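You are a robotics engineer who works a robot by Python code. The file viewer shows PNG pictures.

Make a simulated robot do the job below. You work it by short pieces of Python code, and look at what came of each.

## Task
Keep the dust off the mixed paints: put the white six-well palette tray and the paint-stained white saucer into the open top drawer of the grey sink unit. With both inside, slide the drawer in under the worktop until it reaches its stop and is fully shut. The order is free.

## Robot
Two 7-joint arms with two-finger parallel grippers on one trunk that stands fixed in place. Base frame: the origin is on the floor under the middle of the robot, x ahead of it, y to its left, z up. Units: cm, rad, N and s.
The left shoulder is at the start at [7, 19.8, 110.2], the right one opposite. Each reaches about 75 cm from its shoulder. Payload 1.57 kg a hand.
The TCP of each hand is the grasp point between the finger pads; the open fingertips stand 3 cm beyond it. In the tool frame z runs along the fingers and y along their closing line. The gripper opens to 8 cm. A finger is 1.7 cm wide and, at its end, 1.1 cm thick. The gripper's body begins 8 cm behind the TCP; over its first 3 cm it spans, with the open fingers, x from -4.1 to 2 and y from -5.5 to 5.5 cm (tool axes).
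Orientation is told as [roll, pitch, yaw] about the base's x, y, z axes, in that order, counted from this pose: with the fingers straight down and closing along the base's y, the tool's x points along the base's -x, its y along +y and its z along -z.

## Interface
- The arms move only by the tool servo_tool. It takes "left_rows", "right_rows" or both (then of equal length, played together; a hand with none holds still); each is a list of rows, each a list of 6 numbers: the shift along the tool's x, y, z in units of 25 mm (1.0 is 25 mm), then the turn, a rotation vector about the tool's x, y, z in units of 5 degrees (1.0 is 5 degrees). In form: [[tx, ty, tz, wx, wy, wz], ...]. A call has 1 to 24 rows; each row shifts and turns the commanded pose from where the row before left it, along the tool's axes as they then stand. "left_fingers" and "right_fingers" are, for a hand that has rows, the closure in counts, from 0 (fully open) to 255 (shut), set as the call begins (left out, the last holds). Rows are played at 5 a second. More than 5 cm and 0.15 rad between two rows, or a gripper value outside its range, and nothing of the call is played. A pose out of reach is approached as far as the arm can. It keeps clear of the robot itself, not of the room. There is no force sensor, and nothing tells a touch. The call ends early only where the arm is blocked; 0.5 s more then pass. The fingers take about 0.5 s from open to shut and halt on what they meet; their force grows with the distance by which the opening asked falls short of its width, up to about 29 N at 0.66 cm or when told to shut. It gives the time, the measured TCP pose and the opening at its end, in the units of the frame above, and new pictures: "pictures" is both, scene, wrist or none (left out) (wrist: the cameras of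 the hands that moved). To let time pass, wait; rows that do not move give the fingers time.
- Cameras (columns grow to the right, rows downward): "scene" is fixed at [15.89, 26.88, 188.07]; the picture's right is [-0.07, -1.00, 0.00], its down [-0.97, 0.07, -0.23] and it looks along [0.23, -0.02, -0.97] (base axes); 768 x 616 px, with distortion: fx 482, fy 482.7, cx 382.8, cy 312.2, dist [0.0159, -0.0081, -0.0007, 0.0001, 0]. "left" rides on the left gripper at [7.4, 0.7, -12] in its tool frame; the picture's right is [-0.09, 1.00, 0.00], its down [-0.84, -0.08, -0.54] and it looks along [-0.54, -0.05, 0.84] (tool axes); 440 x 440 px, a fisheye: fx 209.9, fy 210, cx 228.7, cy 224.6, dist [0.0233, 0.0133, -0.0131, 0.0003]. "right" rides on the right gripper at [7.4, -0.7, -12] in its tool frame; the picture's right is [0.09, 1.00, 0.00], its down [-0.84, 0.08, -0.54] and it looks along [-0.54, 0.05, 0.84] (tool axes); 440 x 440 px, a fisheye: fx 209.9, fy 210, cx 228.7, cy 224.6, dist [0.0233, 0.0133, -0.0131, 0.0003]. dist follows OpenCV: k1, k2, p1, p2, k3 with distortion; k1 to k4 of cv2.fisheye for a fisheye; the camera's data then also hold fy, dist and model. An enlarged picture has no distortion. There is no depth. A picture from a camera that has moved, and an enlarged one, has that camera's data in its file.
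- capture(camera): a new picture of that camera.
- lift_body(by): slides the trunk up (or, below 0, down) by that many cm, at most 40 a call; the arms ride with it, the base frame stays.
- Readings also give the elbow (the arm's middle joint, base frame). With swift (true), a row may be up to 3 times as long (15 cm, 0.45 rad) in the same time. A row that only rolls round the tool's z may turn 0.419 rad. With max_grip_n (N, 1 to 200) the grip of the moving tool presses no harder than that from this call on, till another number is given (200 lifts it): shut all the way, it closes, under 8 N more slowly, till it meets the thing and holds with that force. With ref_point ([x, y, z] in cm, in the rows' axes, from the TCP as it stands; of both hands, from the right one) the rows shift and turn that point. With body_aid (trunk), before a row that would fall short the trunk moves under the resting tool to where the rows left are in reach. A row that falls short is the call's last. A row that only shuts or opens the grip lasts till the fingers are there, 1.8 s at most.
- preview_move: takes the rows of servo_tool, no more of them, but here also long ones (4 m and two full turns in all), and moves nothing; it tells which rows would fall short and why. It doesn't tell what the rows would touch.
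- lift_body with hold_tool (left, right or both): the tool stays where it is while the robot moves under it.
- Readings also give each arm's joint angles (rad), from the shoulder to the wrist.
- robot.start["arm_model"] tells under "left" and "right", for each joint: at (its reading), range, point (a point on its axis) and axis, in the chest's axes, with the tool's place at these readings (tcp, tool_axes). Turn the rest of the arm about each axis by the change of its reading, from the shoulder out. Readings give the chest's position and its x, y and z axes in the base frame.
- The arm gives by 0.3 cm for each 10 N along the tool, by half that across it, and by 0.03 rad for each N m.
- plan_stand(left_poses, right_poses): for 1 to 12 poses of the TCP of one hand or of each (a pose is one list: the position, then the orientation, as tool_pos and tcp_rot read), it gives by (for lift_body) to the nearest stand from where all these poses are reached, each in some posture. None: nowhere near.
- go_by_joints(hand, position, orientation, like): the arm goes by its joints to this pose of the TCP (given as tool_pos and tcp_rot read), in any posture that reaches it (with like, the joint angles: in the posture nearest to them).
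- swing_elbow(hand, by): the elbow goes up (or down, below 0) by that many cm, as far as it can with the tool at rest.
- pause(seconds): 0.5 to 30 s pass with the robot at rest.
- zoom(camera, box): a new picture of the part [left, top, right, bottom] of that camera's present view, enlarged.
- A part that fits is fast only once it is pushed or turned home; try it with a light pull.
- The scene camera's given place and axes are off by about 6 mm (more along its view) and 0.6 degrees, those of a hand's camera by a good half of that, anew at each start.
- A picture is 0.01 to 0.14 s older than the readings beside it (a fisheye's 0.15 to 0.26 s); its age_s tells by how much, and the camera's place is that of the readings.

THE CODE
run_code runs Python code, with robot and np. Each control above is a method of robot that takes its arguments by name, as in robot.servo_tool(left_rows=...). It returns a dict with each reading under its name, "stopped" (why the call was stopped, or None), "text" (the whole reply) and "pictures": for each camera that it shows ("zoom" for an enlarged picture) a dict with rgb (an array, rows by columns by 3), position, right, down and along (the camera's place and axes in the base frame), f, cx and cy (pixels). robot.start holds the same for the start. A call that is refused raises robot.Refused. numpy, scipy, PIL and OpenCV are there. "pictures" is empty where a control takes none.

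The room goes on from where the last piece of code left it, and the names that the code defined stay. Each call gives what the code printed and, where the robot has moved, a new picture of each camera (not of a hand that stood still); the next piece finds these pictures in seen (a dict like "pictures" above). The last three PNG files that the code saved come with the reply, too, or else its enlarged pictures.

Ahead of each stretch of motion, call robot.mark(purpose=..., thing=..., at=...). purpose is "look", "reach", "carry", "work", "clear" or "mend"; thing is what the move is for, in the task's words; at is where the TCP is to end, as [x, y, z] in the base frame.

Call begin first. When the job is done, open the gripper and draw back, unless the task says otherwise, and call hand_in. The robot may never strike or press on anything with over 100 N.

Request:
begin()

```text
The code runs in /workdir/runs/start0.
t: 0.0
left_tool_pos: [29.45, 41.82, 111.63]
left_tcp_rot: [-0.003, 0.002, 0.0]
left_gripper_width: 8.0
left_joint angles: [0.681, 2.035, -0.099, 1.963, 2.187, -1.962, 0.33]
left_elbow: [2.58, 42.38, 120.25]
right_tool_pos: [38.54, 6.68, 114.75]
right_tcp_rot: [0.0, 0.0, -0.001]
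right_gripper_width: 8.0
right_joint angles: [2.086, 0.002, -1.381, 0.932, -1.237, 2.011, -2.084]
right_elbow: [28.26, -17.25, 122.83]
trunk travel left (down, up): [-67.5, 26.5]
chest position: [0.28, 0.15, 110.11]
chest axes: [[1.0, -0.0002, -0.0019], [0.0002, 1.0, -0.0016], [0.0019, 0.0016, 1.0]]
at 0 s; pictures: scene, right, left
```

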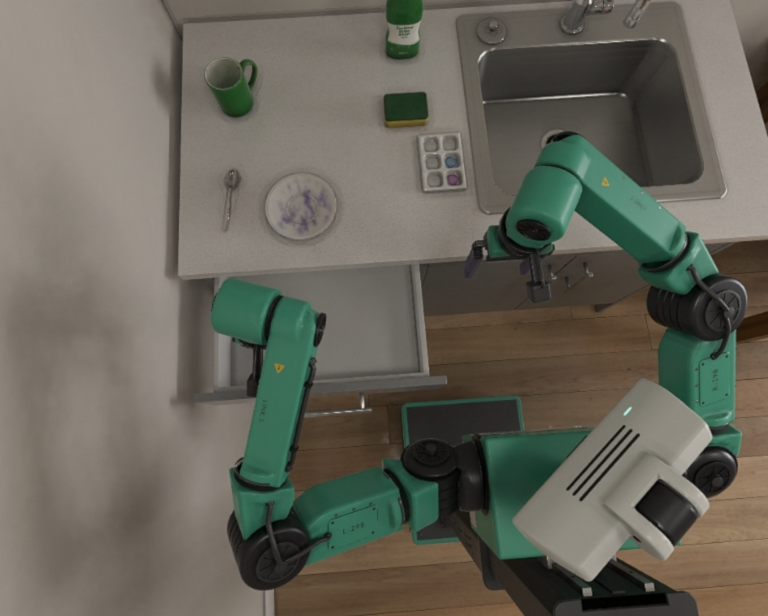

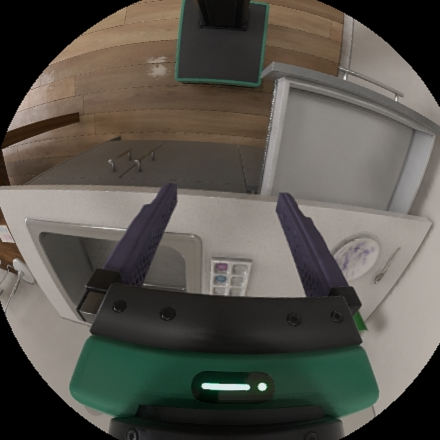

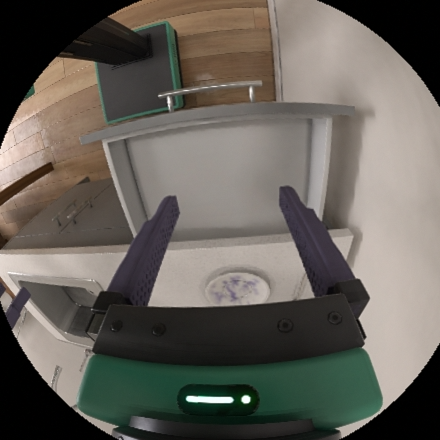

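```python
import json
print(robot.start.keys())
for k,v in robot.start['pictures'].items():
    print(k,{kk:vv for kk,vv in v.items() if kk!='rgb'})
print(robot.start['arm_model'])
print(robot.start['text'])
z1=robot.zoom(camera='scene',box=[250,150,360,260])
z2=robot.zoom(camera='scene',box=[390,110,500,220])
z3=robot.zoom(camera='scene',box=[160,230,480,470])
for z in (z1,z2,z3):
    print({kk:vv for kk,vv in z['pictures']['zoom'].items() if kk!='rgb'}, z['pictures']['zoom']['rgb'].shape)
```

```text
dict_keys(['stopped', 'text', 't', 'left_tool_pos', 'left_tcp_rot', 'left_gripper_width', 'left_joint angles', 'left_elbow', 'right_tool_pos', 'right_tcp_rot', 'right_gripper_width', 'right_joint angles', 'right_elbow', 'trunk travel left (down, up)', 'chest position', 'chest axes', 'pictures', 'arm_model'])
scene {'position': array([ 15.89,  26.88, 188.07]), 'right': array([-0.0705, -0.9975,  0.    ]), 'down': array([-0.9703,  0.0685, -0.232 ]), 'along': array([ 0.2314, -0.0164, -0.9727]), 'f': 482.0, 'cx': 382.8, 'cy': 312.2, 'fy': 482.7, 'dist': array([ 0.0159, -0.0081, -0.0007,  0.0001,  0.    ]), 'model': 'radial', 'age_s': 0.024}
right {'position': array([ 31.25,   6.09, 126.85]), 'right': array([-0.0912,  0.9958, -0.001 ]), 'down': array([0.8382, 0.0772, 0.5398]), 'along': array([ 0.5376,  0.0485, -0.8418]), 'f': 209.9, 'cx': 228.7, 'cy': 224.6, 'fy': 210.0, 'dist': array([ 0.0233,  0.0133, -0.0131,  0.0003]), 'model': 'fisheye', 'age_s': 0.234}
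left {'position': array([ 21.97,  42.36, 123.63]), 'right': array([ 9.310e-02,  9.957e-01, -7.000e-04]), 'down': array([ 0.8369, -0.0778,  0.5417]), 'along': array([ 0.5393, -0.0511, -0.8406]), 'f': 209.9, 'cx': 228.7, 'cy': 224.6, 'fy': 210.0, 'dist': array([ 0.0233,  0.0133, -0.0131,  0.0003]), 'model': 'fisheye', 'age_s': 0.217}
{'left': {'at': [0.67998, 2.03523, -0.09913, 1.96297, 2.18672, -1.96158, 0.33074], 'range': [[-1.15192, 2.96706], [-0.40143, 2.56563], [-2.56563, 2.56563], [0.03491, 2.51327], [-2.86234, 2.86234], [-2.00713, 2.00713], [-3.00197, 3.00197]], 'point': [[6.79, 13.18, 0.06], [6.79, 19.66, 0.07], [4.67, 26.36, 2.69], [2.04, 42.11, 10.35], [10.16, 41.7, 15.33], [28.97, 41.28, 22.77], [28.98, 41.29, 17.27]], 'axis': [[0.0, -1.0, -0.0016], [0.7764, -0.001, 0.6302], [0.2823, -0.8935, -0.3492], [0.4839, 0.447, -0.7524], [-0.8734, 0.3014, -0.3826], [-0.3251, -0.9457, -0.003], [-0.0027, -0.0022, 1.0]], 'slides': [False, False, False, False, False, False, False], 'tcp': [29.02, 41.33, 1.77], 'tool_axes': [[-1.0, 0.0004, -0.0027], [0.0004, 1.0, 0.0022], [0.0027, 0.0022, -1.0]]}, 'right': {'at': [2.08619, 0.00087, -1.37968, 0.93218, -1.23657, 2.00992, -2.08427], 'range': [[-1.15192, 2.96706], [-0.40143, 2.56563], [-2.56563, 2.56563], [0.03491, 2.51327], [-2.86234, 2.86234], [-2.00713, 2.00713], [-3.00197, 3.00197]], 'point': [[6.79, -13.53, 0.02], [6.79, -20.01, 0.01], [13.31, -20.02, 3.72], [28.25, -17.32, 12.83], [34.39, -11.77, 17.57], [37.98, 6.31, 25.88], [38.0, 6.33, 20.38]], 'axis': [[0.0, -1.0, -0.0016], [0.4945, 0.0014, -0.8692], [0.8692, -0.0017, 0.4945], [-0.4856, -0.1913, 0.853], [0.4434, 0.787, 0.4289], [-0.871, 0.4913, -0.0012], [0.003, 0.003, -1.0]], 'slides': [False, False, False, False, False, False, False], 'tcp': [38.05, 6.37, 4.88], 'tool_axes':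 [[-1.0, 0.0002, -0.003], [0.0002, 1.0, 0.003], [0.003, 0.003, -1.0]]}}
t: 0.0
left_tool_pos: [29.45, 41.82, 111.63]
left_tcp_rot: [-0.003, 0.002, 0.0]
left_gripper_width: 8.0
left_joint angles: [0.681, 2.035, -0.099, 1.963, 2.187, -1.962, 0.33]
left_elbow: [2.58, 42.38, 120.25]
right_tool_pos: [38.54, 6.68, 114.75]
right_tcp_rot: [0.0, 0.0, -0.001]
right_gripper_width: 8.0
right_joint angles: [2.086, 0.002, -1.381, 0.932, -1.237, 2.011, -2.084]
right_elbow: [28.26, -17.25, 122.83]
trunk travel left (down, up): [-67.5, 26.5]
chest position: [0.28, 0.15, 110.11]
chest axes: [[1.0, -0.0002, -0.0019], [0.0002, 1.0, -0.0016], [0.0019, 0.0016, 1.0]]
{'position': array([ 15.89,  26.88, 188.07]), 'right': array([-0.0705, -0.9975,  0.    ]), 'down': array([-0.9703,  0.0685, -0.232 ]), 'along': array([ 0.2314, -0.0164, -0.9727]), 'f': 2702.5, 'cx': 819.5, 'cy': 906.1, 'age_s': 0.024} (614, 768, 3)
{'position': array([ 15.89,  26.88, 188.07]), 'right': array([-0.0705, -0.9975,  0.    ]), 'down': array([-0.9703,  0.0685, -0.232 ]), 'along': array([ 0.2314, -0.0164, -0.9727]), 'f': 2708.5, 'cx': 34.9, 'cy': 1130.5, 'age_s': 0.024} (614, 768, 3)
{'position': array([ 15.89,  26.88, 188.07]), 'right': array([-0.0705, -0.9975,  0.    ]), 'down': array([-0.9703,  0.0685, -0.232 ]), 'along': array([ 0.2314, -0.0164, -0.9727]), 'f': 1159.4, 'cx': 534.3, 'cy': 216.4, 'age_s': 0.024} (614, 768, 3)
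at 0 s; pictures: 002_zoom.png, 003_zoom.png, 004_zoom.png
```

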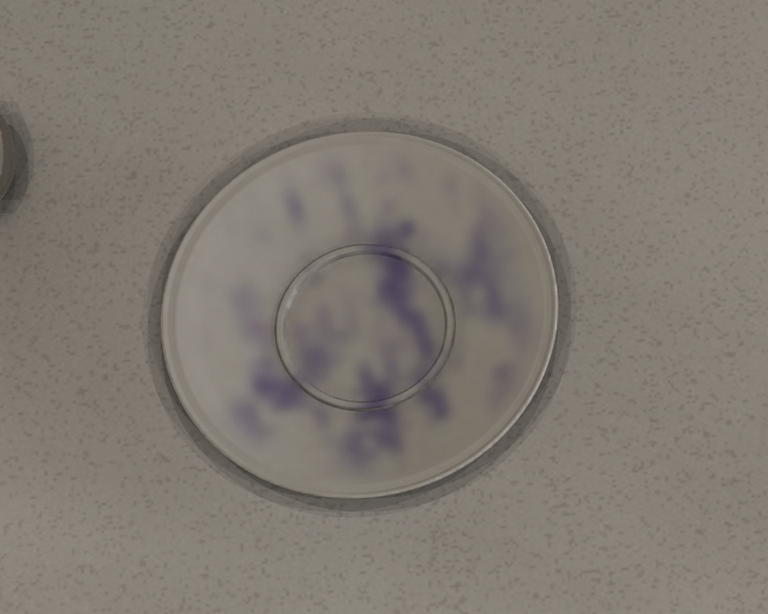

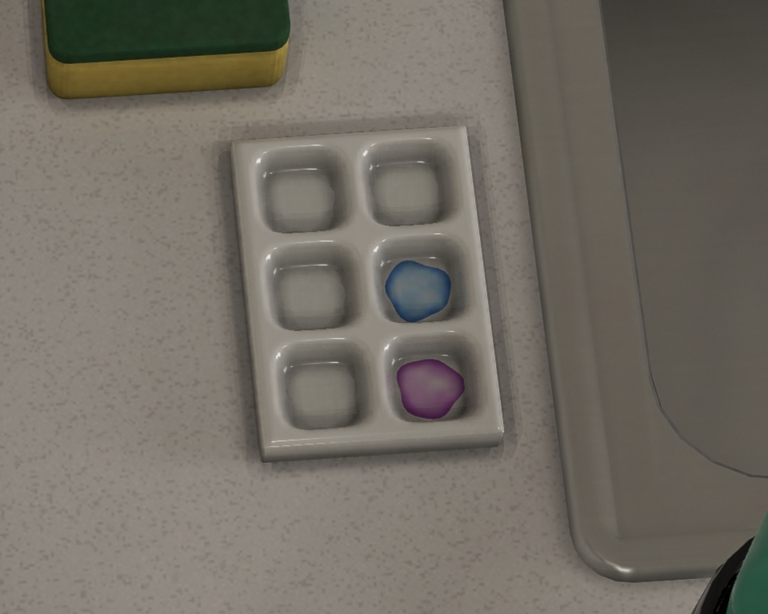

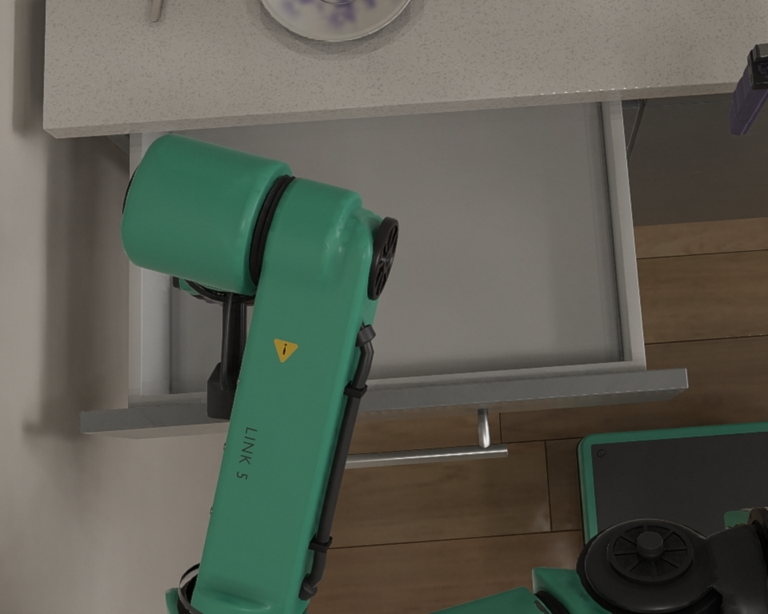

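```python
from PIL import Image
import cv2
Z={}
Z['s_sau']=z1['pictures']['zoom'];Z['s_pal']=z2['pictures']['zoom'];Z['s_dr']=z3['pictures']['zoom']
Z['l_sau']=robot.zoom(camera='left',box=[190,240,290,320])['pictures']['zoom']
Z['r_pal']=robot.zoom(camera='right',box=[190,230,280,310])['pictures']['zoom']
Z['r_sau']=robot.zoom(camera='right',box=[315,210,415,300])['pictures']['zoom']
for k in ('l_sau','r_pal','r_sau'):
    print(k,{kk:vv for kk,vv in Z[k].items() if kk!='rgb'},Z[k]['rgb'].shape)
```

```text
l_sau {'position': array([ 21.97,  42.36, 123.63]), 'right': array([ 9.310e-02,  9.957e-01, -7.000e-04]), 'down': array([ 0.8369, -0.0778,  0.5417]), 'along': array([ 0.5393, -0.0511, -0.8406]), 'f': 845.4, 'cx': 168.4, 'cy': -22.6, 'age_s': 0.217} (440, 440, 3)
r_pal {'position': array([ 31.25,   6.09, 126.85]), 'right': array([-0.0912,  0.9958, -0.001 ]), 'down': array([0.8382, 0.0772, 0.5398]), 'along': array([ 0.5376,  0.0485, -0.8418]), 'f': 958.5, 'cx': 188.0, 'cy': -2.2, 'age_s': 0.234} (440, 440, 3)
r_sau {'position': array([ 31.25,   6.09, 126.85]), 'right': array([-0.0912,  0.9958, -0.001 ]), 'down': array([0.8382, 0.0772, 0.5398]), 'along': array([ 0.5376,  0.0485, -0.8418]), 'f': 532.4, 'cx': -231.4, 'cy': 108.8, 'age_s': 0.234} (440, 440, 3)
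at 0 s; pictures: 005_zoom.png, 006_zoom.png, 007_zoom.png
```

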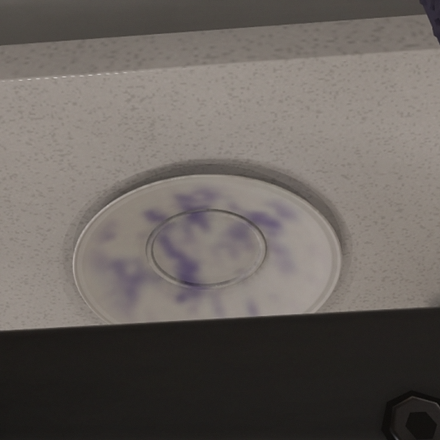

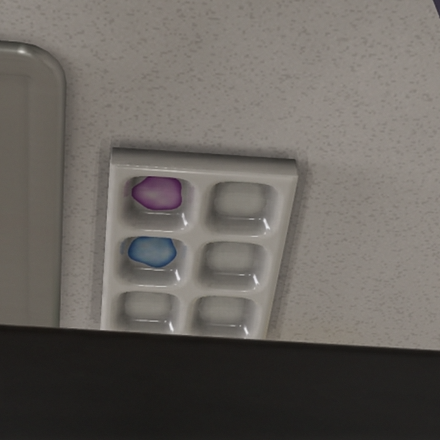

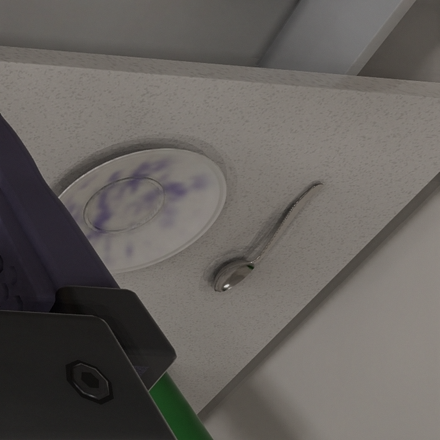

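```python
def ray(c,u,v):
    if 'model' in c and c['model']=='fisheye':
        K=np.array([[c['f'],0,c['cx']],[0,c['fy'],c['cy']],[0,0,1]])
        p=cv2.fisheye.undistortPoints(np.array([[[u,v]]],float),K,np.array(c['dist'],float))[0,0]
    elif 'dist' in c:
        K=np.array([[c['f'],0,c['cx']],[0,c['fy'],c['cy']],[0,0,1]])
        p=cv2.undistortPoints(np.array([[[u,v]]],float),K,np.array(c['dist'],float))[0,0]
    else:
        p=[(u-c['cx'])/c['f'],(v-c['cy'])/c['f']]
    d=c['right']*p[0]+c['down']*p[1]+c['along']
    return np.array(c['position'],float),d/np.linalg.norm(d)
def tri(*obs):
    A=np.zeros((3,3));b=np.zeros(3);R=[ray(*o) for o in obs]
    for o,d in R:
        M=np.eye(3)-np.outer(d,d);A+=M;b+=M@o
    p=np.linalg.solve(A,b)
    return p.round(2),[round(float(np.linalg.norm(np.cross(p-o,d))),2) for o,d in R]
def onz(c,u,v,z):
    o,d=ray(c,u,v);return (o+d*(z-o[2])/d[2]).round(2)
def proj(c,P):
    P=np.atleast_2d(np.array(P,float))-c['position']
    X=np.stack([P@c['right'],P@c['down'],P@c['along']],1)
    if 'dist' in c:
        K=np.array([[c['f'],0,c['cx']],[0,c['fy'],c['cy']],[0,0,1]])
        if c['model']=='fisheye':
            return cv2.fisheye.projectPoints(X[None],np.zeros(3),np.zeros(3),K,np.array(c['dist'],float))[0][0]
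        return cv2.projectPoints(X,np.zeros(3),np.zeros(3),K,np.array(c['dist'],float))[0][:,0]
    return np.stack([X[:,0]/X[:,2]*c['f']+c['cx'],X[:,1]/X[:,2]*c['f']+c['cy']],1)
print('saucer ring centre',tri((Z['s_sau'],365,327),(Z['l_sau'],206,248),(Z['r_sau'],124,205)))
print(tri((Z['s_sau'],365,327),(Z['l_sau'],206,248)),tri((Z['s_sau'],365,327),(Z['r_sau'],124,205)),tri((Z['l_sau'],206,248),(Z['r_sau'],124,205)))
print('pal near right top',tri((Z['s_pal'],503,433),(Z['r_pal'],111,163)))
print('pal near left top',tri((Z['s_pal'],261,447),(Z['r_pal'],298,175)))
print('pal near right bot',tri((Z['s_pal'],501,445),(Z['r_pal'],113,148)))
print('pal near left bot',tri((Z['s_pal'],263,462),(Z['r_pal'],296,160)))
print('blue',tri((Z['s_pal'],418,290),(Z['r_pal'],152,250)))
Z['l_dr']=robot.zoom(camera='left',box=[70,60,220,210])['pictures']['zoom']
Z['l_dr2']=robot.zoom(camera='left',box=[220,60,380,260])['pictures']['zoom']
Z['r_dr']=robot.zoom(camera='right',box=[245,50,440,245])['pictures']['zoom']
```

```text
saucer ring centre (array([62.47, 41.18, 90.72]), [0.91, 0.5, 0.72])
(array([64.05, 41.11, 89.22]), [0.42, 0.42]) (array([62.79, 41.57, 90.5 ]), [0.76, 0.76]) (array([61.26, 40.82, 91.29]), [0.02, 0.02])
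pal near right top (array([66.66,  4.81, 88.75]), [0.43, 0.43])
pal near left top (array([66.16, 14.68, 89.48]), [0.56, 0.56])
pal near right bot (array([66.63,  4.78, 87.67]), [0.51, 0.51])
pal near left bot (array([65.86, 14.58, 88.69]), [0.6, 0.6])
blue (array([73.46,  7.48, 88.39]), [0.42, 0.42])
at 0 s; pictures: 008_zoom.png, 009_zoom.png, 010_zoom.png
```

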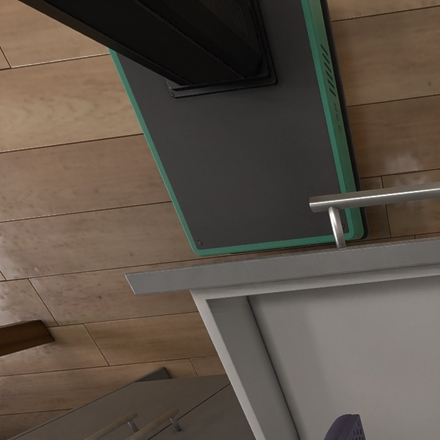

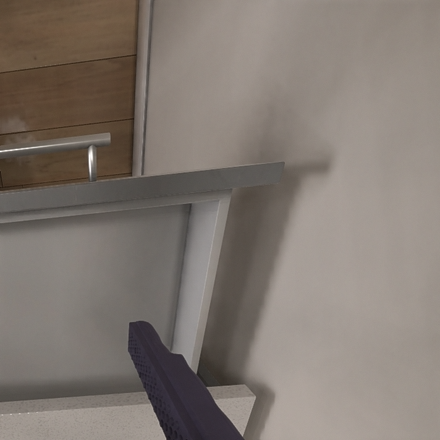

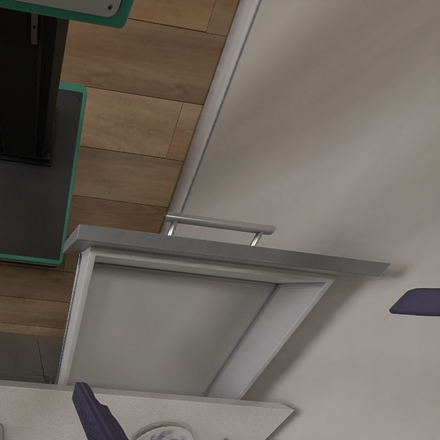

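```python
Z['s_dr_r']=robot.zoom(camera='scene',box=[340,335,460,431])['pictures']['zoom']
Z['s_dr_l']=robot.zoom(camera='scene',box=[165,255,365,425])['pictures']['zoom']
Z['s_dr_r2']=robot.zoom(camera='scene',box=[380,230,500,326])['pictures']['zoom']
```

```text
at 0 s; pictures: 011_zoom.png, 012_zoom.png, 013_zoom.png
```

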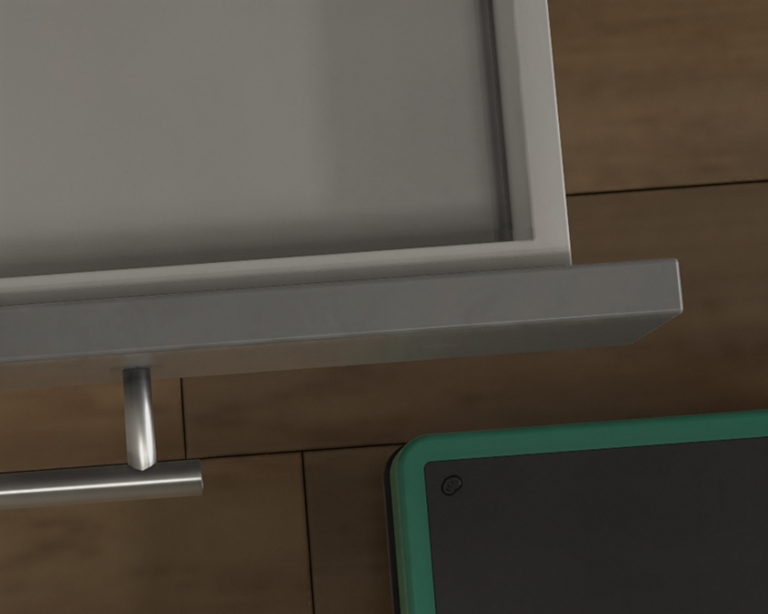

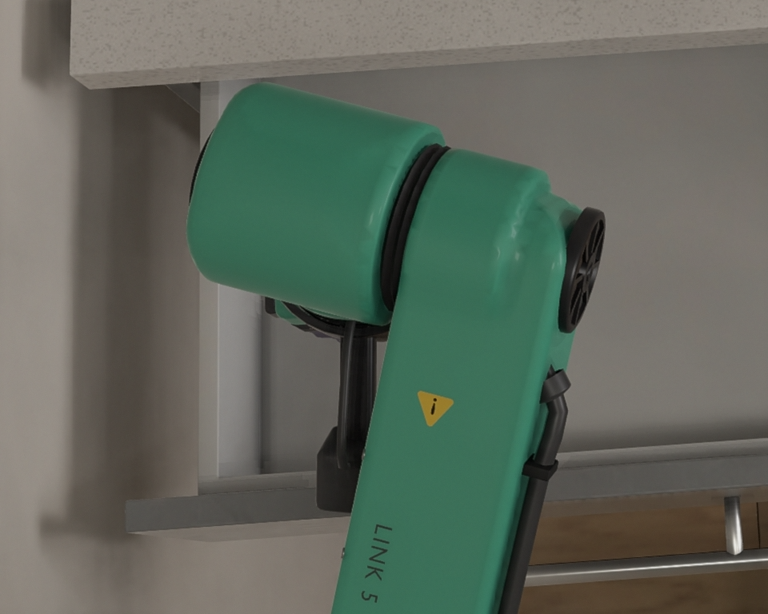

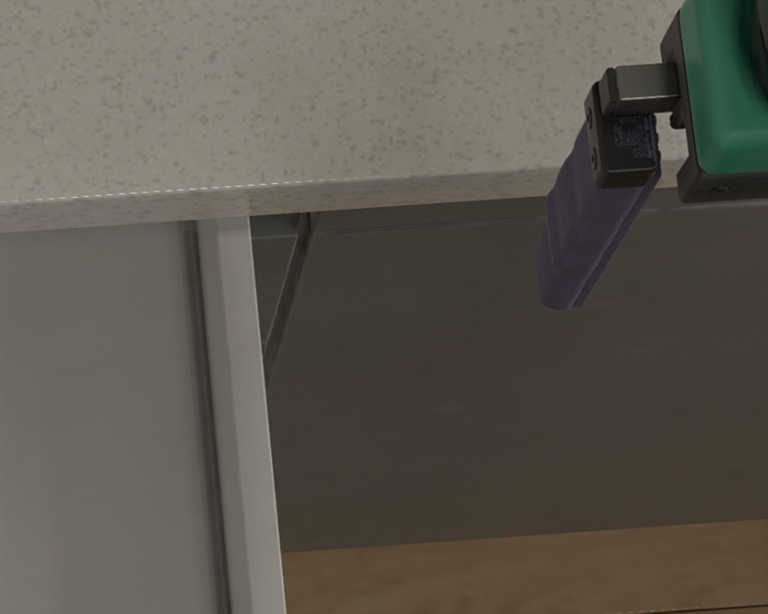

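```python
def zz(name,cam,box,scale=2):
    Z[name]=robot.zoom(camera=cam,box=box)['pictures']['zoom']
    return Z[name]
def save(name,c,scale=2):
    im=Image.fromarray(c['rgb']).resize((c['rgb'].shape[1]*scale,c['rgb'].shape[0]*scale),Image.BICUBIC)
    im.save(name+'.png')
zz('l_a','left',[70,80,190,200]);zz('l_b','left',[240,65,365,190]);zz('r_a','right',[250,50,350,150])
for n in ('l_a','l_b','r_a'): save(n,Z[n])
```

```text
at 0 s; pictures: l_a.png, l_b.png, r_a.png
```

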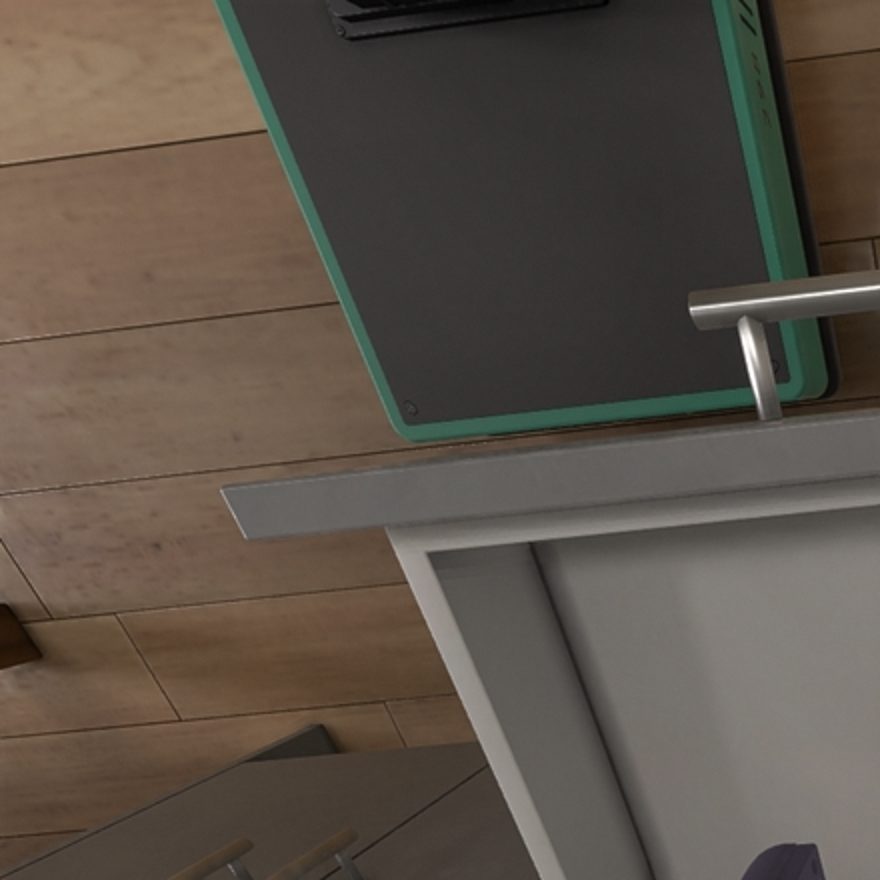

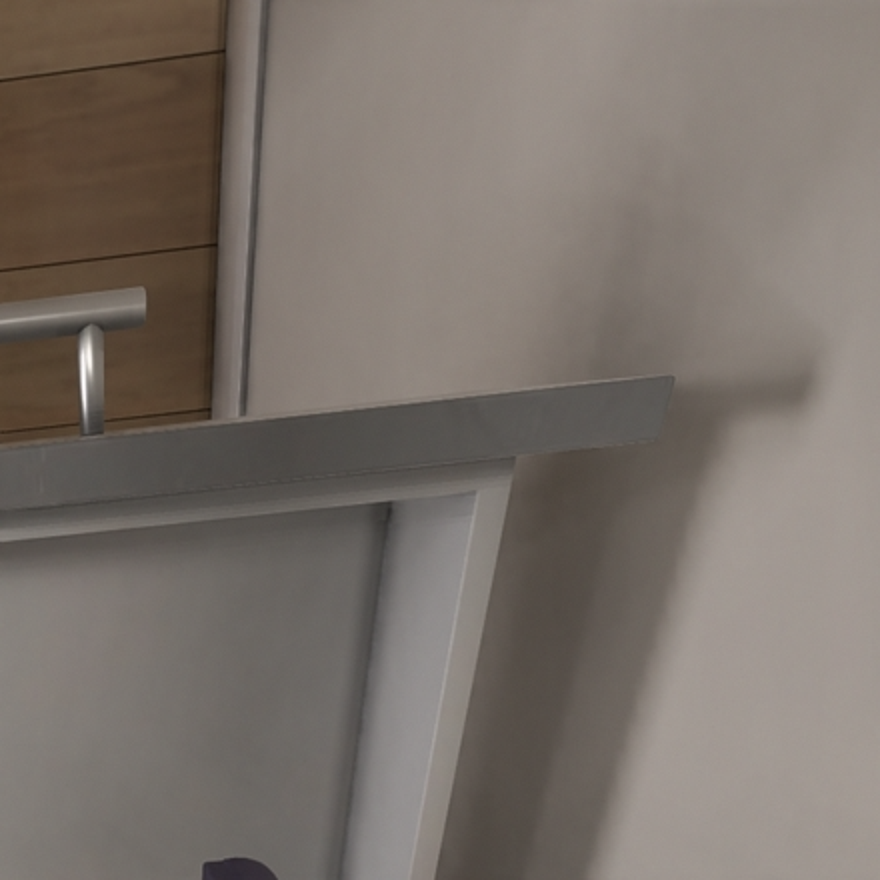

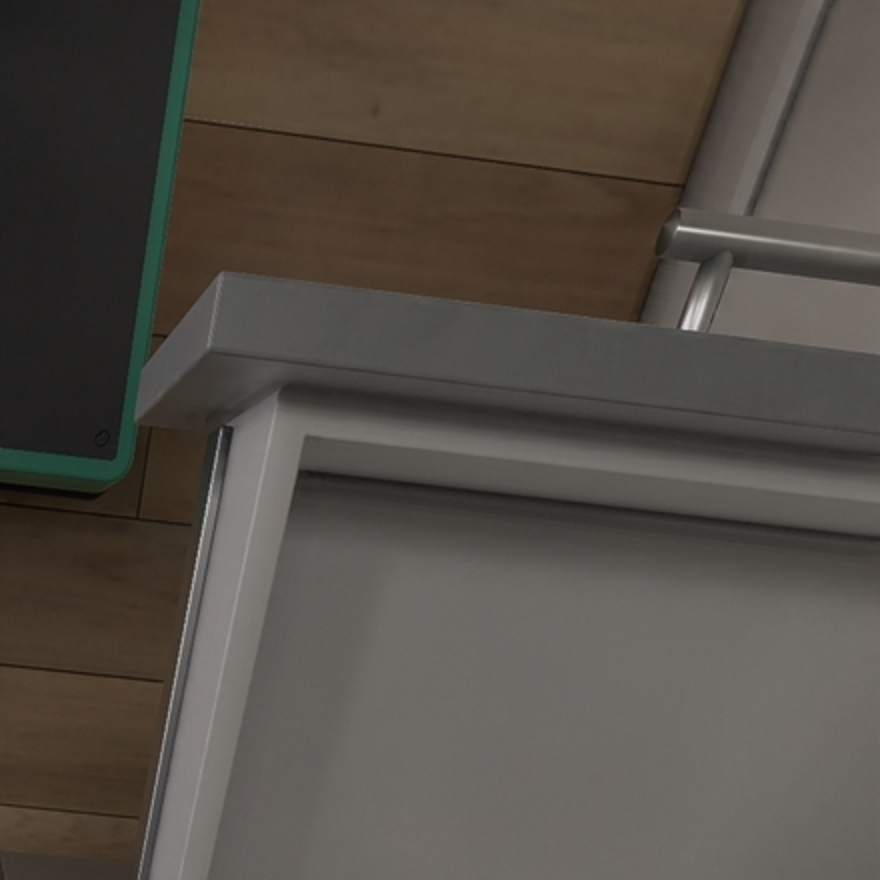

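```python
from scipy.optimize import least_squares
from scipy.spatial.transform import Rotation as Rot
def h(u,v): return ((u+.5)/2-.5,(v+.5)/2-.5)
OBS={
'fp_r_out':[('s_dr_r',682,311),('l_a',*h(222,489)),('r_a',*h(222,272))],
'fp_r_in':[('s_dr_r',678,259),('l_a',*h(246,539)),('r_a',*h(209,350))],
'box_r_in':[('s_dr_r',533,239),('l_a',*h(427,552)),('r_a',*h(304,435))],
'handle_r':[('s_dr_r',202,477),('l_a',*h(692,311)),('r_a',*h(668,234))],
'screw':[('s_dr_r',451,485),('l_a',*h(775,367)),('r_a',*h(101,437))],
'fp_l_out':[('s_dr_l',127,533),('l_b',*h(674,376)),('r_dr',390,264)],
'fp_l_in':[('s_dr_l',126,500),('l_b',*h(655,440)),('r_dr',380,275)],
'box_l_in':[('s_dr_l',218,477),('l_b',*h(475,492)),('r_dr',325,283)],
'wt_l':[('s_dr_l',71,73),('l_dr2',256,396),('r_dr',297,409)],
'ring':[('s_sau',365,327),('l_sau',206,248),('r_sau',124,205)],
'pal_nr_t':[('s_pal',503,433),('r_pal',111,163)],
'pal_nl_t':[('s_pal',261,447),('r_pal',298,175)],
'pal_nr_b':[('s_pal',501,445),('r_pal',113,148)],
'pal_nl_b':[('s_pal',263,462),('r_pal',296,160)],
}
for k,o in OBS.items(): print(k,tri(*[(Z[n],u,v) for n,u,v in o]))
def camof(n): return n[0]
def corr(c,p):
    # p: 3 shift, 3 rot in camera axes
    A=np.stack([c['right'],c['down'],c['along']],1)
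    U,_,Vt=np.linalg.svd(A);A=U@Vt
    A2=A@Rot.from_rotvec(p[3:]).as_matrix()
    d=dict(c);d['position']=np.array(c['position'])+A@p[:3];d['right'],d['down'],d['along']=A2.T
    return d
def bundle(OBS,extra=None,verbose=True):
    names=list(OBS);P0=np.array([tri(*[(Z[n],u,v) for n,u,v in OBS[k]])[0] for k in names])
    def res(x):
        cp={'s':x[:6],'l':x[6:12],'r':x[12:18]};P=dict(zip(names,x[18:].reshape(-1,3)))
        r=[x[:6]/np.array([.4,.4,.7,.007,.007,.007]),x[6:12]/np.array([.25,.25,.3,.004,.004,.004]),x[12:18]/np.array([.25,.25,.3,.004,.004,.004])]
        cc={}
        for k in names:
            for n,u,v in OBS[k]:
                if n not in cc: cc[n]=corr(Z[n],cp[camof(n)])
                r.append((proj(cc[n],P[k])[0]-[u,v])/1.2)
        if extra: r.append(extra(P))
        return np.concatenate(r)
    s=least_squares(res,np.r_[np.zeros(18),P0.ravel()],loss='soft_l1')
    x=s.x;cov=np.linalg.inv(s.jac.T@s.jac);sd=np.sqrt(np.diag(cov))
    cp={'s':x[:6],'l':x[6:12],'r':x[12:18]};P=dict(zip(names,x[18:].reshape(-1,3)))
    if verbose:
        print('cost',s.cost)
        for k,v in cp.items(): print(k,v[:3].round(2),np.degrees(v[3:]).round(2))
        for i,k in enumerate(names): print(k,P[k].round(2),sd[18+3*i:21+3*i].round(2),[ (proj(corr(Z[n],cp[camof(n)]),P[k])[0]-[u,v]).round(1).tolist() for n,u,v in OBS[k]])
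    return cp,P
def extra(P):
    return np.array([P['fp_r_out'][2]-P['fp_l_out'][2],P['fp_r_in'][2]-P['fp_l_in'][2],P['box_r_in'][2]-P['box_l_in'][2],P['pal_nr_t'][2]-P['pal_nl_t'][2],P['pal_nr_b'][2]-P['pal_nl_b'][2],(P['pal_nr_b'][2]-P['wt_l'][2])/2])/0.1
CP,P=bundle(OBS,extra)
```

```text
fp_r_out (array([22.86, 13.11, 87.79]), [0.85, 0.54, 0.38])
fp_r_in (array([24.51, 13.08, 87.81]), [0.88, 0.58, 0.33])
box_r_in (array([25.77, 17.32, 84.57]), [0.93, 0.56, 0.42])
handle_r (array([18.98, 28.89, 80.89]), [0.85, 0.58, 0.37])
screw (array([19.21, 17.2 , 24.55]), [1.36, 0.87, 0.7])
fp_l_out (array([22.77, 65.03, 87.26]), [0.82, 0.48, 0.35])
fp_l_in (array([24.46, 65.03, 87.25]), [1.0, 0.44, 0.56])
box_l_in (array([25.78, 60.88, 84.05]), [0.95, 0.52, 0.43])
wt_l (array([49.07, 67.73, 90.45]), [1.05, 0.36, 0.8])
ring (array([62.47, 41.18, 90.72]), [0.91, 0.5, 0.72])
pal_nr_t (array([66.66,  4.81, 88.75]), [0.43, 0.43])
pal_nl_t (array([66.16, 14.68, 89.48]), [0.56, 0.56])
pal_nr_b (array([66.63,  4.78, 87.67]), [0.51, 0.51])
pal_nl_b (array([65.86, 14.58, 88.69]), [0.6, 0.6])
cost 9.361798720031828
s [-0.    0.14  0.46] [-0.71  0.12  0.01]
l [0.09 0.   0.03] [-0.08 -0.01 -0.03]
r [-0.1   0.05 -0.09] [-0.02  0.07  0.03]
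fp_r_out [22.41 13.02 87.31] [0.23 0.23 0.45] [[-0.3, 0.1], [-0.4, -0.6], [-0.3, 0.6]]
fp_r_in [24.08 12.99 87.4 ] [0.23 0.23 0.45] [[-0.4, -0.1], [-0.1, 0.5], [-0.5, -0.5]]
box_r_in [25.35 17.29 84.14] [0.23 0.22 0.48] [[0.5, 0.2], [0.4, -0.0], [0.5, 0.5]]
handle_r [18.46 28.93 80.23] [0.25 0.23 0.52] [[0.2, -0.4], [1.2, 0.1], [-0.1, -1.3]]
screw [18.49 17.04 22.58] [0.38 0.33 1.53] [[-0.0, 0.1], [-0.3, -0.1], [0.1, 0.5]]
fp_l_out [22.33 64.91 87.3 ] [0.25 0.46 0.45] [[-0.9, -1.0], [-1.4, -0.5], [0.5, -0.9]]
fp_l_in [24.09 64.88 87.41] [0.25 0.46 0.45] [[0.3, 0.3], [0.3, -0.0], [-0.2, 1.1]]
box_l_in [25.34 60.77 84.13] [0.25 0.42 0.48] [[0.2, -0.1], [0.3, 0.0], [0.1, -0.2]]
wt_l [48.4  67.08 90.98] [0.34 0.48 0.46] [[-0.4, 0.8], [-0.4, 0.7], [-1.6, 1.1]]
ring [61.44 40.92 91.28] [0.4  0.28 0.42] [[0.0, 0.3], [0.2, 0.2], [-0.4, 0.4]]
pal_nr_t [63.63  5.19 91.72] [0.43 0.28 0.45] [[0.0, -0.6], [0.2, -1.3]]
pal_nl_t [63.7  14.52 91.68] [0.42 0.25 0.45] [[0.7, -0.1], [1.1, 0.0]]
pal_nr_b [63.5   5.17 90.9 ] [0.42 0.28 0.44] [[-0.6, 0.4], [-1.0, 0.5]]
pal_nl_b [63.46 14.42 90.88] [0.42 0.24 0.44] [[0.2, 0.1], [0.3, 0.2]]
at 0 s; pictures: none, as the robot has not moved
```

```python
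def C(n): return corr(Z[n],CP[camof(n)])
sp=C('s_pal')
for nm,uv in dict(nl=(261,447),nr=(503,433),fl=(232,142),fr=(467,127)).items(): print(nm,onz(sp,*uv,91.8))
for nm,uv in dict(w1l=(275,385),w1r=(370,380),w1n=(322,430),w1f=(318,338),w2l=(265,287),w2r=(358,283),w2n=(312,331),w2f=(310,241),w3l=(254,190),w3r=(347,186),w3f=(300,145),w3n=(302,235),w4l=(362,185),w4r=(455,182)).items(): print(nm,onz(sp,*uv,91.8))
print('blue',tri((sp,418,290),(C('r_pal'),152,250)))
print('well floor',tri((sp,321,392),(C('r_pal'),240,200)))
# saucer rim: fit circle
rim={'s_sau':[(162,318),(558,303),(370,131),(352,498),(215,196),(500,180),(510,425),(222,440)],
'l_sau':[(73,258),(342,258),(205,174),(100,320),(318,308)],
'r_sau':[(227,190),(170,148),(118,273)]}
def circ_res(x,rim):
    th=np.linspace(0,2*np.pi,1500);Pc=np.stack([x[0]+x[3]*np.cos(th),x[1]+x[3]*np.sin(th),0*th+x[2]],1)
    r=[]
    for n,pts in rim.items():
        c=C(n)
        for u,v in pts:
            p=onz_(c,u,v,x[2]);r.append(np.hypot(p[0]-x[0],p[1]-x[1])-x[3])
    return np.array(r)
def onz_(c,u,v,z):
    o,d=ray(c,u,v);return (o+d*(z-o[2])/d[2])
s=least_squares(circ_res,[61,41,92.5,7.5],args=(rim,));print(s.x.round(2),s.fun.round(2))
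# drawer floor
print('floor corner R', tri((C('s_dr_r'),511,241),(C('l_a'),*h(530,543))))
print('floor corner L', tri((C('s_dr_l'),261,473),(C('l_b'),*h(388,505))))
for z in (76,77,78,79,80):
    print(z,onz(C('l_a'),*h(530,543),z),onz(C('l_a'),*h(652,878),z),onz(C('l_b'),*h(388,505),z),onz(C('r_a'),*h(300,471),z),onz(C('s_dr_l'),261,473,z))
print('worktop edge',onz(C('s_dr_r2'),0,201,90.9),onz(C('s_dr_r2'),540,169,90.9))
print('handle L',tri((C('l_b'),*h(146,307)),(C('r_dr'),275,230)))
```

```text
nl [63.64 14.56 91.8 ]
nr [63.57  5.21 91.8 ]
fl [76.76 14.53 91.8 ]
fr [76.77  5.2  91.8 ]
w1l [66.19 13.79 91.8 ]
w1r [66.15 10.1  91.8 ]
w1n [64.18 12.16 91.8 ]
w1f [68.06 11.94 91.8 ]
w2l [70.38 13.8  91.8 ]
w2r [70.3  10.17 91.8 ]
w2n [68.38 12.15 91.8 ]
w2f [72.24 11.86 91.8 ]
w3l [74.6  13.85 91.8 ]
w3r [74.52 10.19 91.8 ]
w3f [76.44 11.87 91.8 ]
w3n [72.52 12.15 91.8 ]
w4l [74.52  9.59 91.8 ]
w4r [74.4   5.93 91.8 ]
blue (array([70.24,  7.69, 91.12]), [0.04, 0.04])
well floor (array([66.14, 11.91, 91.15]), [0.04, 0.04])
[61.4  40.83 92.8   7.46] [ 0.05 -0.01 -0.    0.05 -0.01 -0.02 -0.1  -0.24 -0.05  0.12  0.05  0.14
 -0.03  0.05  0.08 -0.06]
floor corner R (array([26.05, 17.39, 76.51]), [0.01, 0.01])
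floor corner L (array([26.17, 60.79, 75.81]), [0.02, 0.02])
76 [26.11 17.12 76.  ] [43.94 17.05 76.  ] [26.18 60.72 76.  ] [25.32 19.54 76.  ] [26.14 60.73 76.  ]
77 [26.03 17.65 77.  ] [43.48 17.58 77.  ] [26.09 60.34 77.  ] [25.43 19.28 77.  ] [26.04 60.43 77.  ]
78 [25.94 18.18 78.  ] [43.02 18.12 78.  ] [26.   59.95 78.  ] [25.55 19.01 78.  ] [25.95 60.13 78.  ]
79 [25.85 18.71 79.  ] [42.56 18.65 79.  ] [25.91 59.57 79.  ] [25.67 18.74 79.  ] [25.86 59.82 79.  ]
80 [25.77 19.24 80.  ] [42.1  19.19 80.  ] [25.82 59.18 80.  ] [25.78 18.48 80.  ] [25.77 59.52 80.  ]
worktop edge [48.54 24.95 90.9 ] [48.39  7.11 90.9 ]
handle L (array([18.48, 49.09, 80.64]), [0.0, 0.0])
at 0 s; pictures: none, as the robot has not moved
```

```python
R0=np.diag([-1.,1,-1])
def Rof(rpy): return Rot.from_euler('xyz',rpy).as_matrix()@R0
def rpyof(R): return Rot.from_matrix(R@R0.T).as_euler('xyz')
AM=robot.start['arm_model']
CH=np.array(robot.start['chest position']);CA=np.array(robot.start['chest axes']).T
def fk(hand,q,ch=None):
    m=AM[hand];ch=CH if ch is None else ch
    R=np.eye(3);t=np.zeros(3);pts=[]
    for i in range(7):
        p=np.array(m['point'][i]);a=np.array(m['axis'][i]);a=a/np.linalg.norm(a)
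        pts.append(R@p+t)
        Ri=Rot.from_rotvec(a*(q[i]-m['at'][i])).as_matrix()
        t=R@(p-Ri@p)+t;R=R@Ri
    tcp=R@np.array(m['tcp'])+t;Rt=R@np.array(m['tool_axes']).T
    return CA@tcp+ch,CA@Rt,np.array([CA@p+ch for p in pts])
print(fk('left',robot.start['left_joint angles']))
def ik(hand,p,R,q0,ch=None,w=0.02):
    rg=np.array(AM[hand]['range'])
    def f(q):
        pp,RR,_=fk(hand,q,ch)
        return np.r_[pp-p,20*Rot.from_matrix(RR@R.T).as_rotvec(),w*(q-q0)]
    s=least_squares(f,np.clip(q0,rg[:,0]+1e-3,rg[:,1]-1e-3),bounds=(rg[:,0],rg[:,1]))
    return s.x,np.linalg.norm(s.fun[:6])
zz('l_f1','left',[135,185,195,245]);zz('l_f2','left',[265,175,325,235])
save('l_f1',Z['l_f1']);save('l_f2',Z['l_f2'])
zz('s_pal2','scene',[410,125,476,198]);save('s_pal2',Z['s_pal2'],1)
```

```text
(array([ 29.30423239,  41.4700857 , 111.77904526]), array([[-1.00000314e+00,  1.66301578e-03,  1.44201571e-03],
       [ 1.65456112e-03,  1.00000236e+00,  3.63233364e-04],
       [-1.44196955e-03,  3.64925762e-04, -1.00000804e+00]]), array([[  7.07275   ,  13.328738  , 110.136011  ],
       [  7.07406538,  19.808754  , 110.135643  ],
       [  4.95868983,  26.51414341, 112.74559415],
       [  2.34071074,  42.27850953, 120.38017538],
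       [ 10.4644245 ,  41.87376168, 125.35457992],
       [ 29.28064373,  41.45865296, 132.77921274],
       [ 29.28372372,  41.45855326, 127.27917845]]))
at 0 s; pictures: l_f1.png, l_f2.png, s_pal2.png
```

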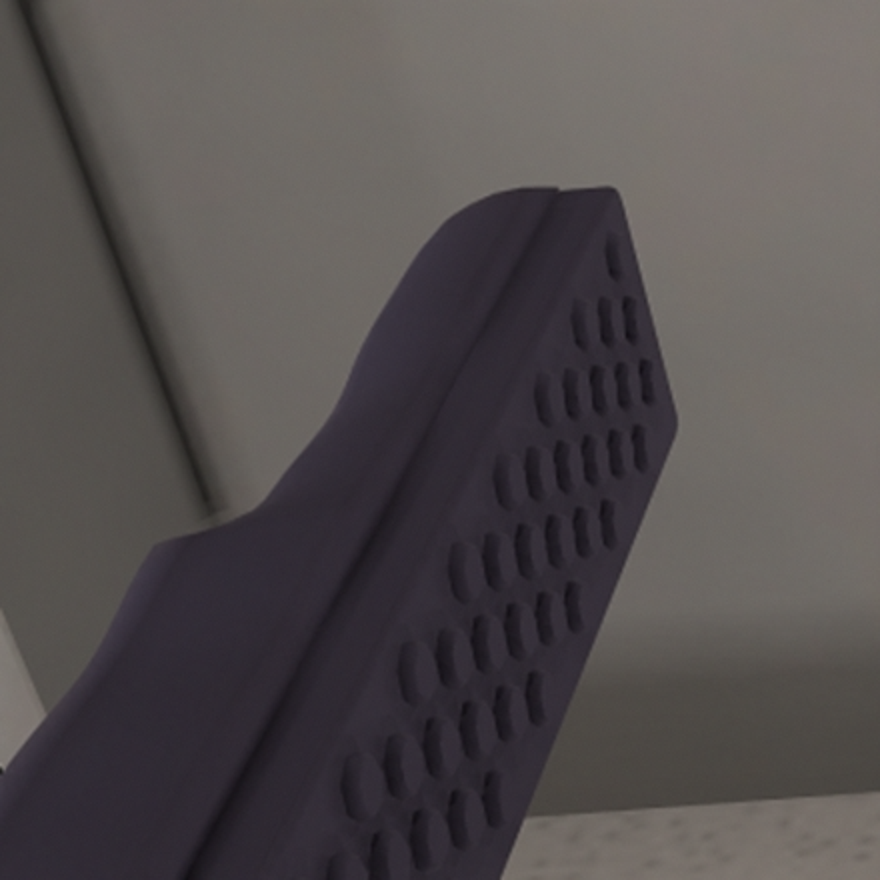

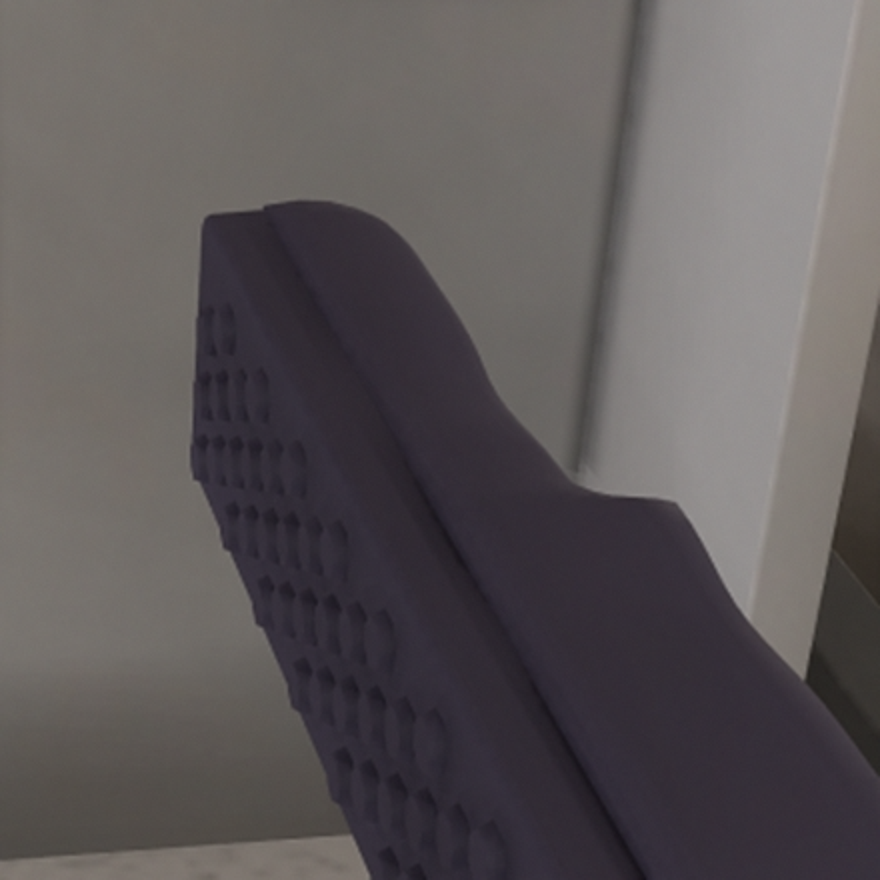

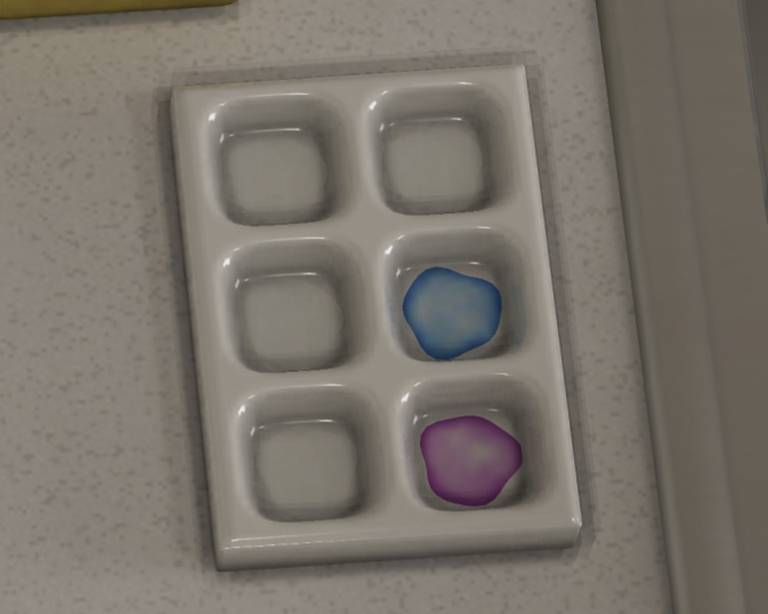

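```python
pL=np.array(robot.start['left_tool_pos']);RL=Rof(robot.start['left_tcp_rot'])
def totool(c,p,R):
    d=dict(c);d['position']=R.T@(np.array(c['position'])-p)
    for k in ('right','down','along'): d[k]=R.T@c[k]
    return d
def onplane(c,u,v,ax,val):
    o,d=ray(c,u,v);return (o+d*(val-o[ax])/d[ax]).round(2)
for cc in (lambda n:Z[n],C):
    a=totool(cc('l_f1'),pL,RL);b=totool(cc('l_f2'),pL,RL)
    print(a['position'])
    print(onplane(a,*h(618,186),1,-4),onplane(a,*h(679,425),1,-4),onplane(b,*h(203,216),1,4),onplane(b,*h(190,472),1,4))
    print(onplane(a,*h(618,186),2,3),onplane(a,*h(679,425),2,3),onplane(b,*h(203,216),2,3),onplane(b,*h(190,472),2,3))
    print('outline',[onplane(a,*h(*uv),0,0.85).tolist() for uv in [(618,186),(557,187),(500,192),(440,228),(345,395),(265,503),(158,545)]])
def Rdir(psi,th,roll):
    # fingers at azimuth psi, th below horizontal; roll=0: closing line level, camera below
    return Rot.from_euler('z',psi,degrees=True).as_matrix()@Rot.from_euler('y',-(90-th),degrees=True).as_matrix()@R0@Rot.from_euler('z',roll,degrees=True).as_matrix()
for roll in (90,-90):
    R=Rdir(20,30,roll);print(roll,R.round(2))
```

```text
[  7.50398502   0.50404258 -11.98658208]
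[ 1.39 -4.    2.1 ] [-0.15 -4.    2.11] [0.84 4.   3.31] [-0.92  4.    3.35]
[ 1.   -4.29  3.  ] [-0.64 -4.29  3.  ] [0.97 3.93 3.  ] [-0.73  3.92  3.  ]
outline [[0.85, -4.4, 3.35], [0.85, -4.79, 3.41], [0.85, -5.14, 3.41], [0.85, -5.39, 2.96], [0.85, -5.35, 0.91], [0.85, -5.43, -0.19], [0.85, -5.86, -0.52]]
[  7.47646127   0.59261719 -11.96084538]
[ 1.23 -4.    2.38] [-0.34 -4.    2.38] [0.95 4.   2.97] [-0.77  4.    3.  ]
[ 0.96 -4.2   3.  ] [-0.68 -4.2   3.  ] [0.93 4.01 3.  ] [-0.77  4.    3.  ]
outline [[0.85, -4.28, 3.24], [0.85, -4.67, 3.31], [0.85, -5.02, 3.3], [0.85, -5.26, 2.86], [0.85, -5.22, 0.83], [0.85, -5.3, -0.26], [0.85, -5.73, -0.59]]
90 [[-0.34  0.47  0.81]
 [ 0.94  0.17  0.3 ]
 [-0.    0.87 -0.5 ]]
-90 [[ 0.34 -0.47  0.81]
 [-0.94 -0.17  0.3 ]
 [-0.   -0.87 -0.5 ]]
at 0 s; pictures: none, as the robot has not moved
```

```python
from scipy.spatial.transform import Slerp
def rowof(p0,Ra,p1,Rb):
    return np.r_[Ra.T@(np.array(p1)-p0)/2.5,np.degrees(Rot.from_matrix(Ra.T@Rb).as_rotvec())/5].tolist()
def rows_from(poses):
    return [rowof(*poses[i],*poses[i+1]) for i in range(len(poses)-1)]
def track(poses,q,hand='left',n=6,ch=None,pr=True):
    out=[]
    for i in range(len(poses)-1):
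        sl=Slerp([0,1],Rot.from_matrix([poses[i][1],poses[i+1][1]]))
        em=0
        for s in np.linspace(0,1,n+1)[1:]:
            q,e=ik(hand,poses[i][0]*(1-s)+poses[i+1][0]*s,sl(s).as_matrix(),q,ch);em=max(em,e)
        pts=fk(hand,q,ch)[2]
        if pr: print(i+1,'err',round(em,2),'q',q.round(2),'elbow',pts[3].round(0),'wrist',pts[5].round(0))
        out.append(q)
    return out
SC=np.array([61.4,40.83])
def saucer_tcp(c,zt,psi,th,rin=6.3):
    R=Rdir(psi,th,90);d=np.array([np.cos(np.radians(psi)),np.sin(np.radians(psi))])
    tip=np.r_[np.array(c)-rin*d,zt+1.3]
    return tip-3*R[:,2]
q0=np.array(robot.start['left_joint angles'])
for name,psi1,psi2,c2,roll in [('A',40,70,(38.5,50.5),-90),('A2',40,80,(39,50.5),90),('B',0,-70,(38.5,27.5),90),('B2',0,-80,(39,27.5),-90)]:
    print(name)
    g=saucer_tcp(SC,90.9,psi1,30);Rg=Rdir(psi1,30,roll);d=saucer_tcp(c2,76.2,psi2,30);Rd=Rdir(psi2,30,roll)
    poses=[(pL,RL),(g-5*Rg[:,2]+[0,0,1],Rg),(g,Rg),(g+[0,0,4],Rg),(np.r_[d[:2],97],Rd),(d,Rd)]
    track(poses,q0)
    try: print(robot.preview_move(left_rows=rows_from(poses))['text'])
    except Exception as e: print(e)
```

```text
A
1 err 0.07 q [ 0.57  0.99 -0.76  2.19  0.05 -1.73  3.  ] elbow [17. 40. 98.] wrist [ 37.  21. 108.]
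2 err 0.0 q [ 0.54  0.96 -0.76  2.    0.02 -1.54  3.  ] elbow [17. 39. 98.] wrist [ 41.  23. 104.]
3 err 0.0 q [ 0.62  0.96 -0.72  2.04  0.09 -1.62  2.92] elbow [18. 39. 99.] wrist [ 41.  23. 108.]
4 err 0.0 q [-0.06  0.58 -0.06  2.4  -0.51 -2.01  2.69] elbow [ 9. 33. 89.] wrist [ 29.  25. 108.]
5 err 0.0 q [-0.38  0.22 -0.04  2.   -0.84 -1.39  3.  ] elbow [ 1. 25. 86.] wrist [29. 25. 90.]
left hand would fall short: row 1, 2 (row 1: joint 4 at its end (1 is at the shoulder); short by 11.5 cm and 0.977 rad; another posture of the arm reaches the last pose; with body_aid the robot looks for a place from which the rows are in reach)
A2
1 err 0.0 q [-0.56  2.35  0.18  2.31  0.66 -1.25  0.74] elbow [ 19.  37. 124.] wrist [ 37.  21. 108.]
2 err 0.0 q [-0.73  2.37  0.17  2.11  0.57 -1.13  0.77] elbow [ 21.  37. 122.] wrist [ 41.  23. 104.]
3 err 0.0 q [-0.6   2.35  0.17  2.15  0.67 -1.13  0.67] elbow [ 19.  37. 123.] wrist [ 41.  23. 108.]
4 err 0.0 q [-0.35  2.24 -0.    2.47  1.04 -1.7   1.02] elbow [ 15.  39. 124.] wrist [ 34.  24. 107.]
5 err 0.0 q [-1.15  2.46  0.12  2.15  0.87 -1.47  1.49] elbow [ 26.  35. 116.] wrist [34. 24. 89.]
every row is in reach
B
1 err 0.0 q [ 1.05  1.96 -1.42  2.24  0.48 -0.31 -0.4 ] elbow [  1.  44. 114.] wrist [ 30.  41. 108.]
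2 err 0.0 q [ 1.1   1.73 -1.51  2.04  0.34 -0.32 -0.32] elbow [  6.  45. 111.] wrist [ 34.  41. 104.]
3 err 0.0 q [ 1.06  1.78 -1.33  2.12  0.66 -0.41 -0.56] elbow [  5.  45. 112.] wrist [ 34.  41. 108.]
4 err 0.0 q [ 0.18  2.16 -1.02  1.74  0.18  1.3  -0.72] elbow [  6.  42. 122.] wrist [ 29.  53. 107.]
5 err 0.0 q [ 0.03  1.6  -0.99  1.39 -0.04  1.15 -0.85] elbow [  9.  45. 109.] wrist [29. 53. 89.]
every row is in reach
B2
1 err 0.0 q [-0.04  2.49 -0.48  2.25  2.62  0.33  1.3 ] elbow [ 10.  36. 129.] wrist [ 30.  41. 108.]
2 err 0.0 q [-0.34  2.44 -0.3   2.06  2.67  0.39  1.28] elbow [ 16.  37. 127.] wrist [ 34.  41. 104.]
3 err 0.0 q [-0.21  2.5  -0.33  2.08  2.68  0.29  1.32] elbow [ 14.  36. 129.] wrist [ 34.  41. 108.]
4 err 0.0 q [ 0.8   1.73 -0.83  1.56  2.73 -1.52 -0.  ] elbow [  7.  45. 113.] wrist [ 34.  54. 108.]
5 err 0.0 q [ 0.62  1.41 -1.03  1.25  2.65 -1.38 -0.38] elbow [ 12.  44. 106.] wrist [34. 54. 90.]
every row is in reach
at 0 s; pictures: scene
```

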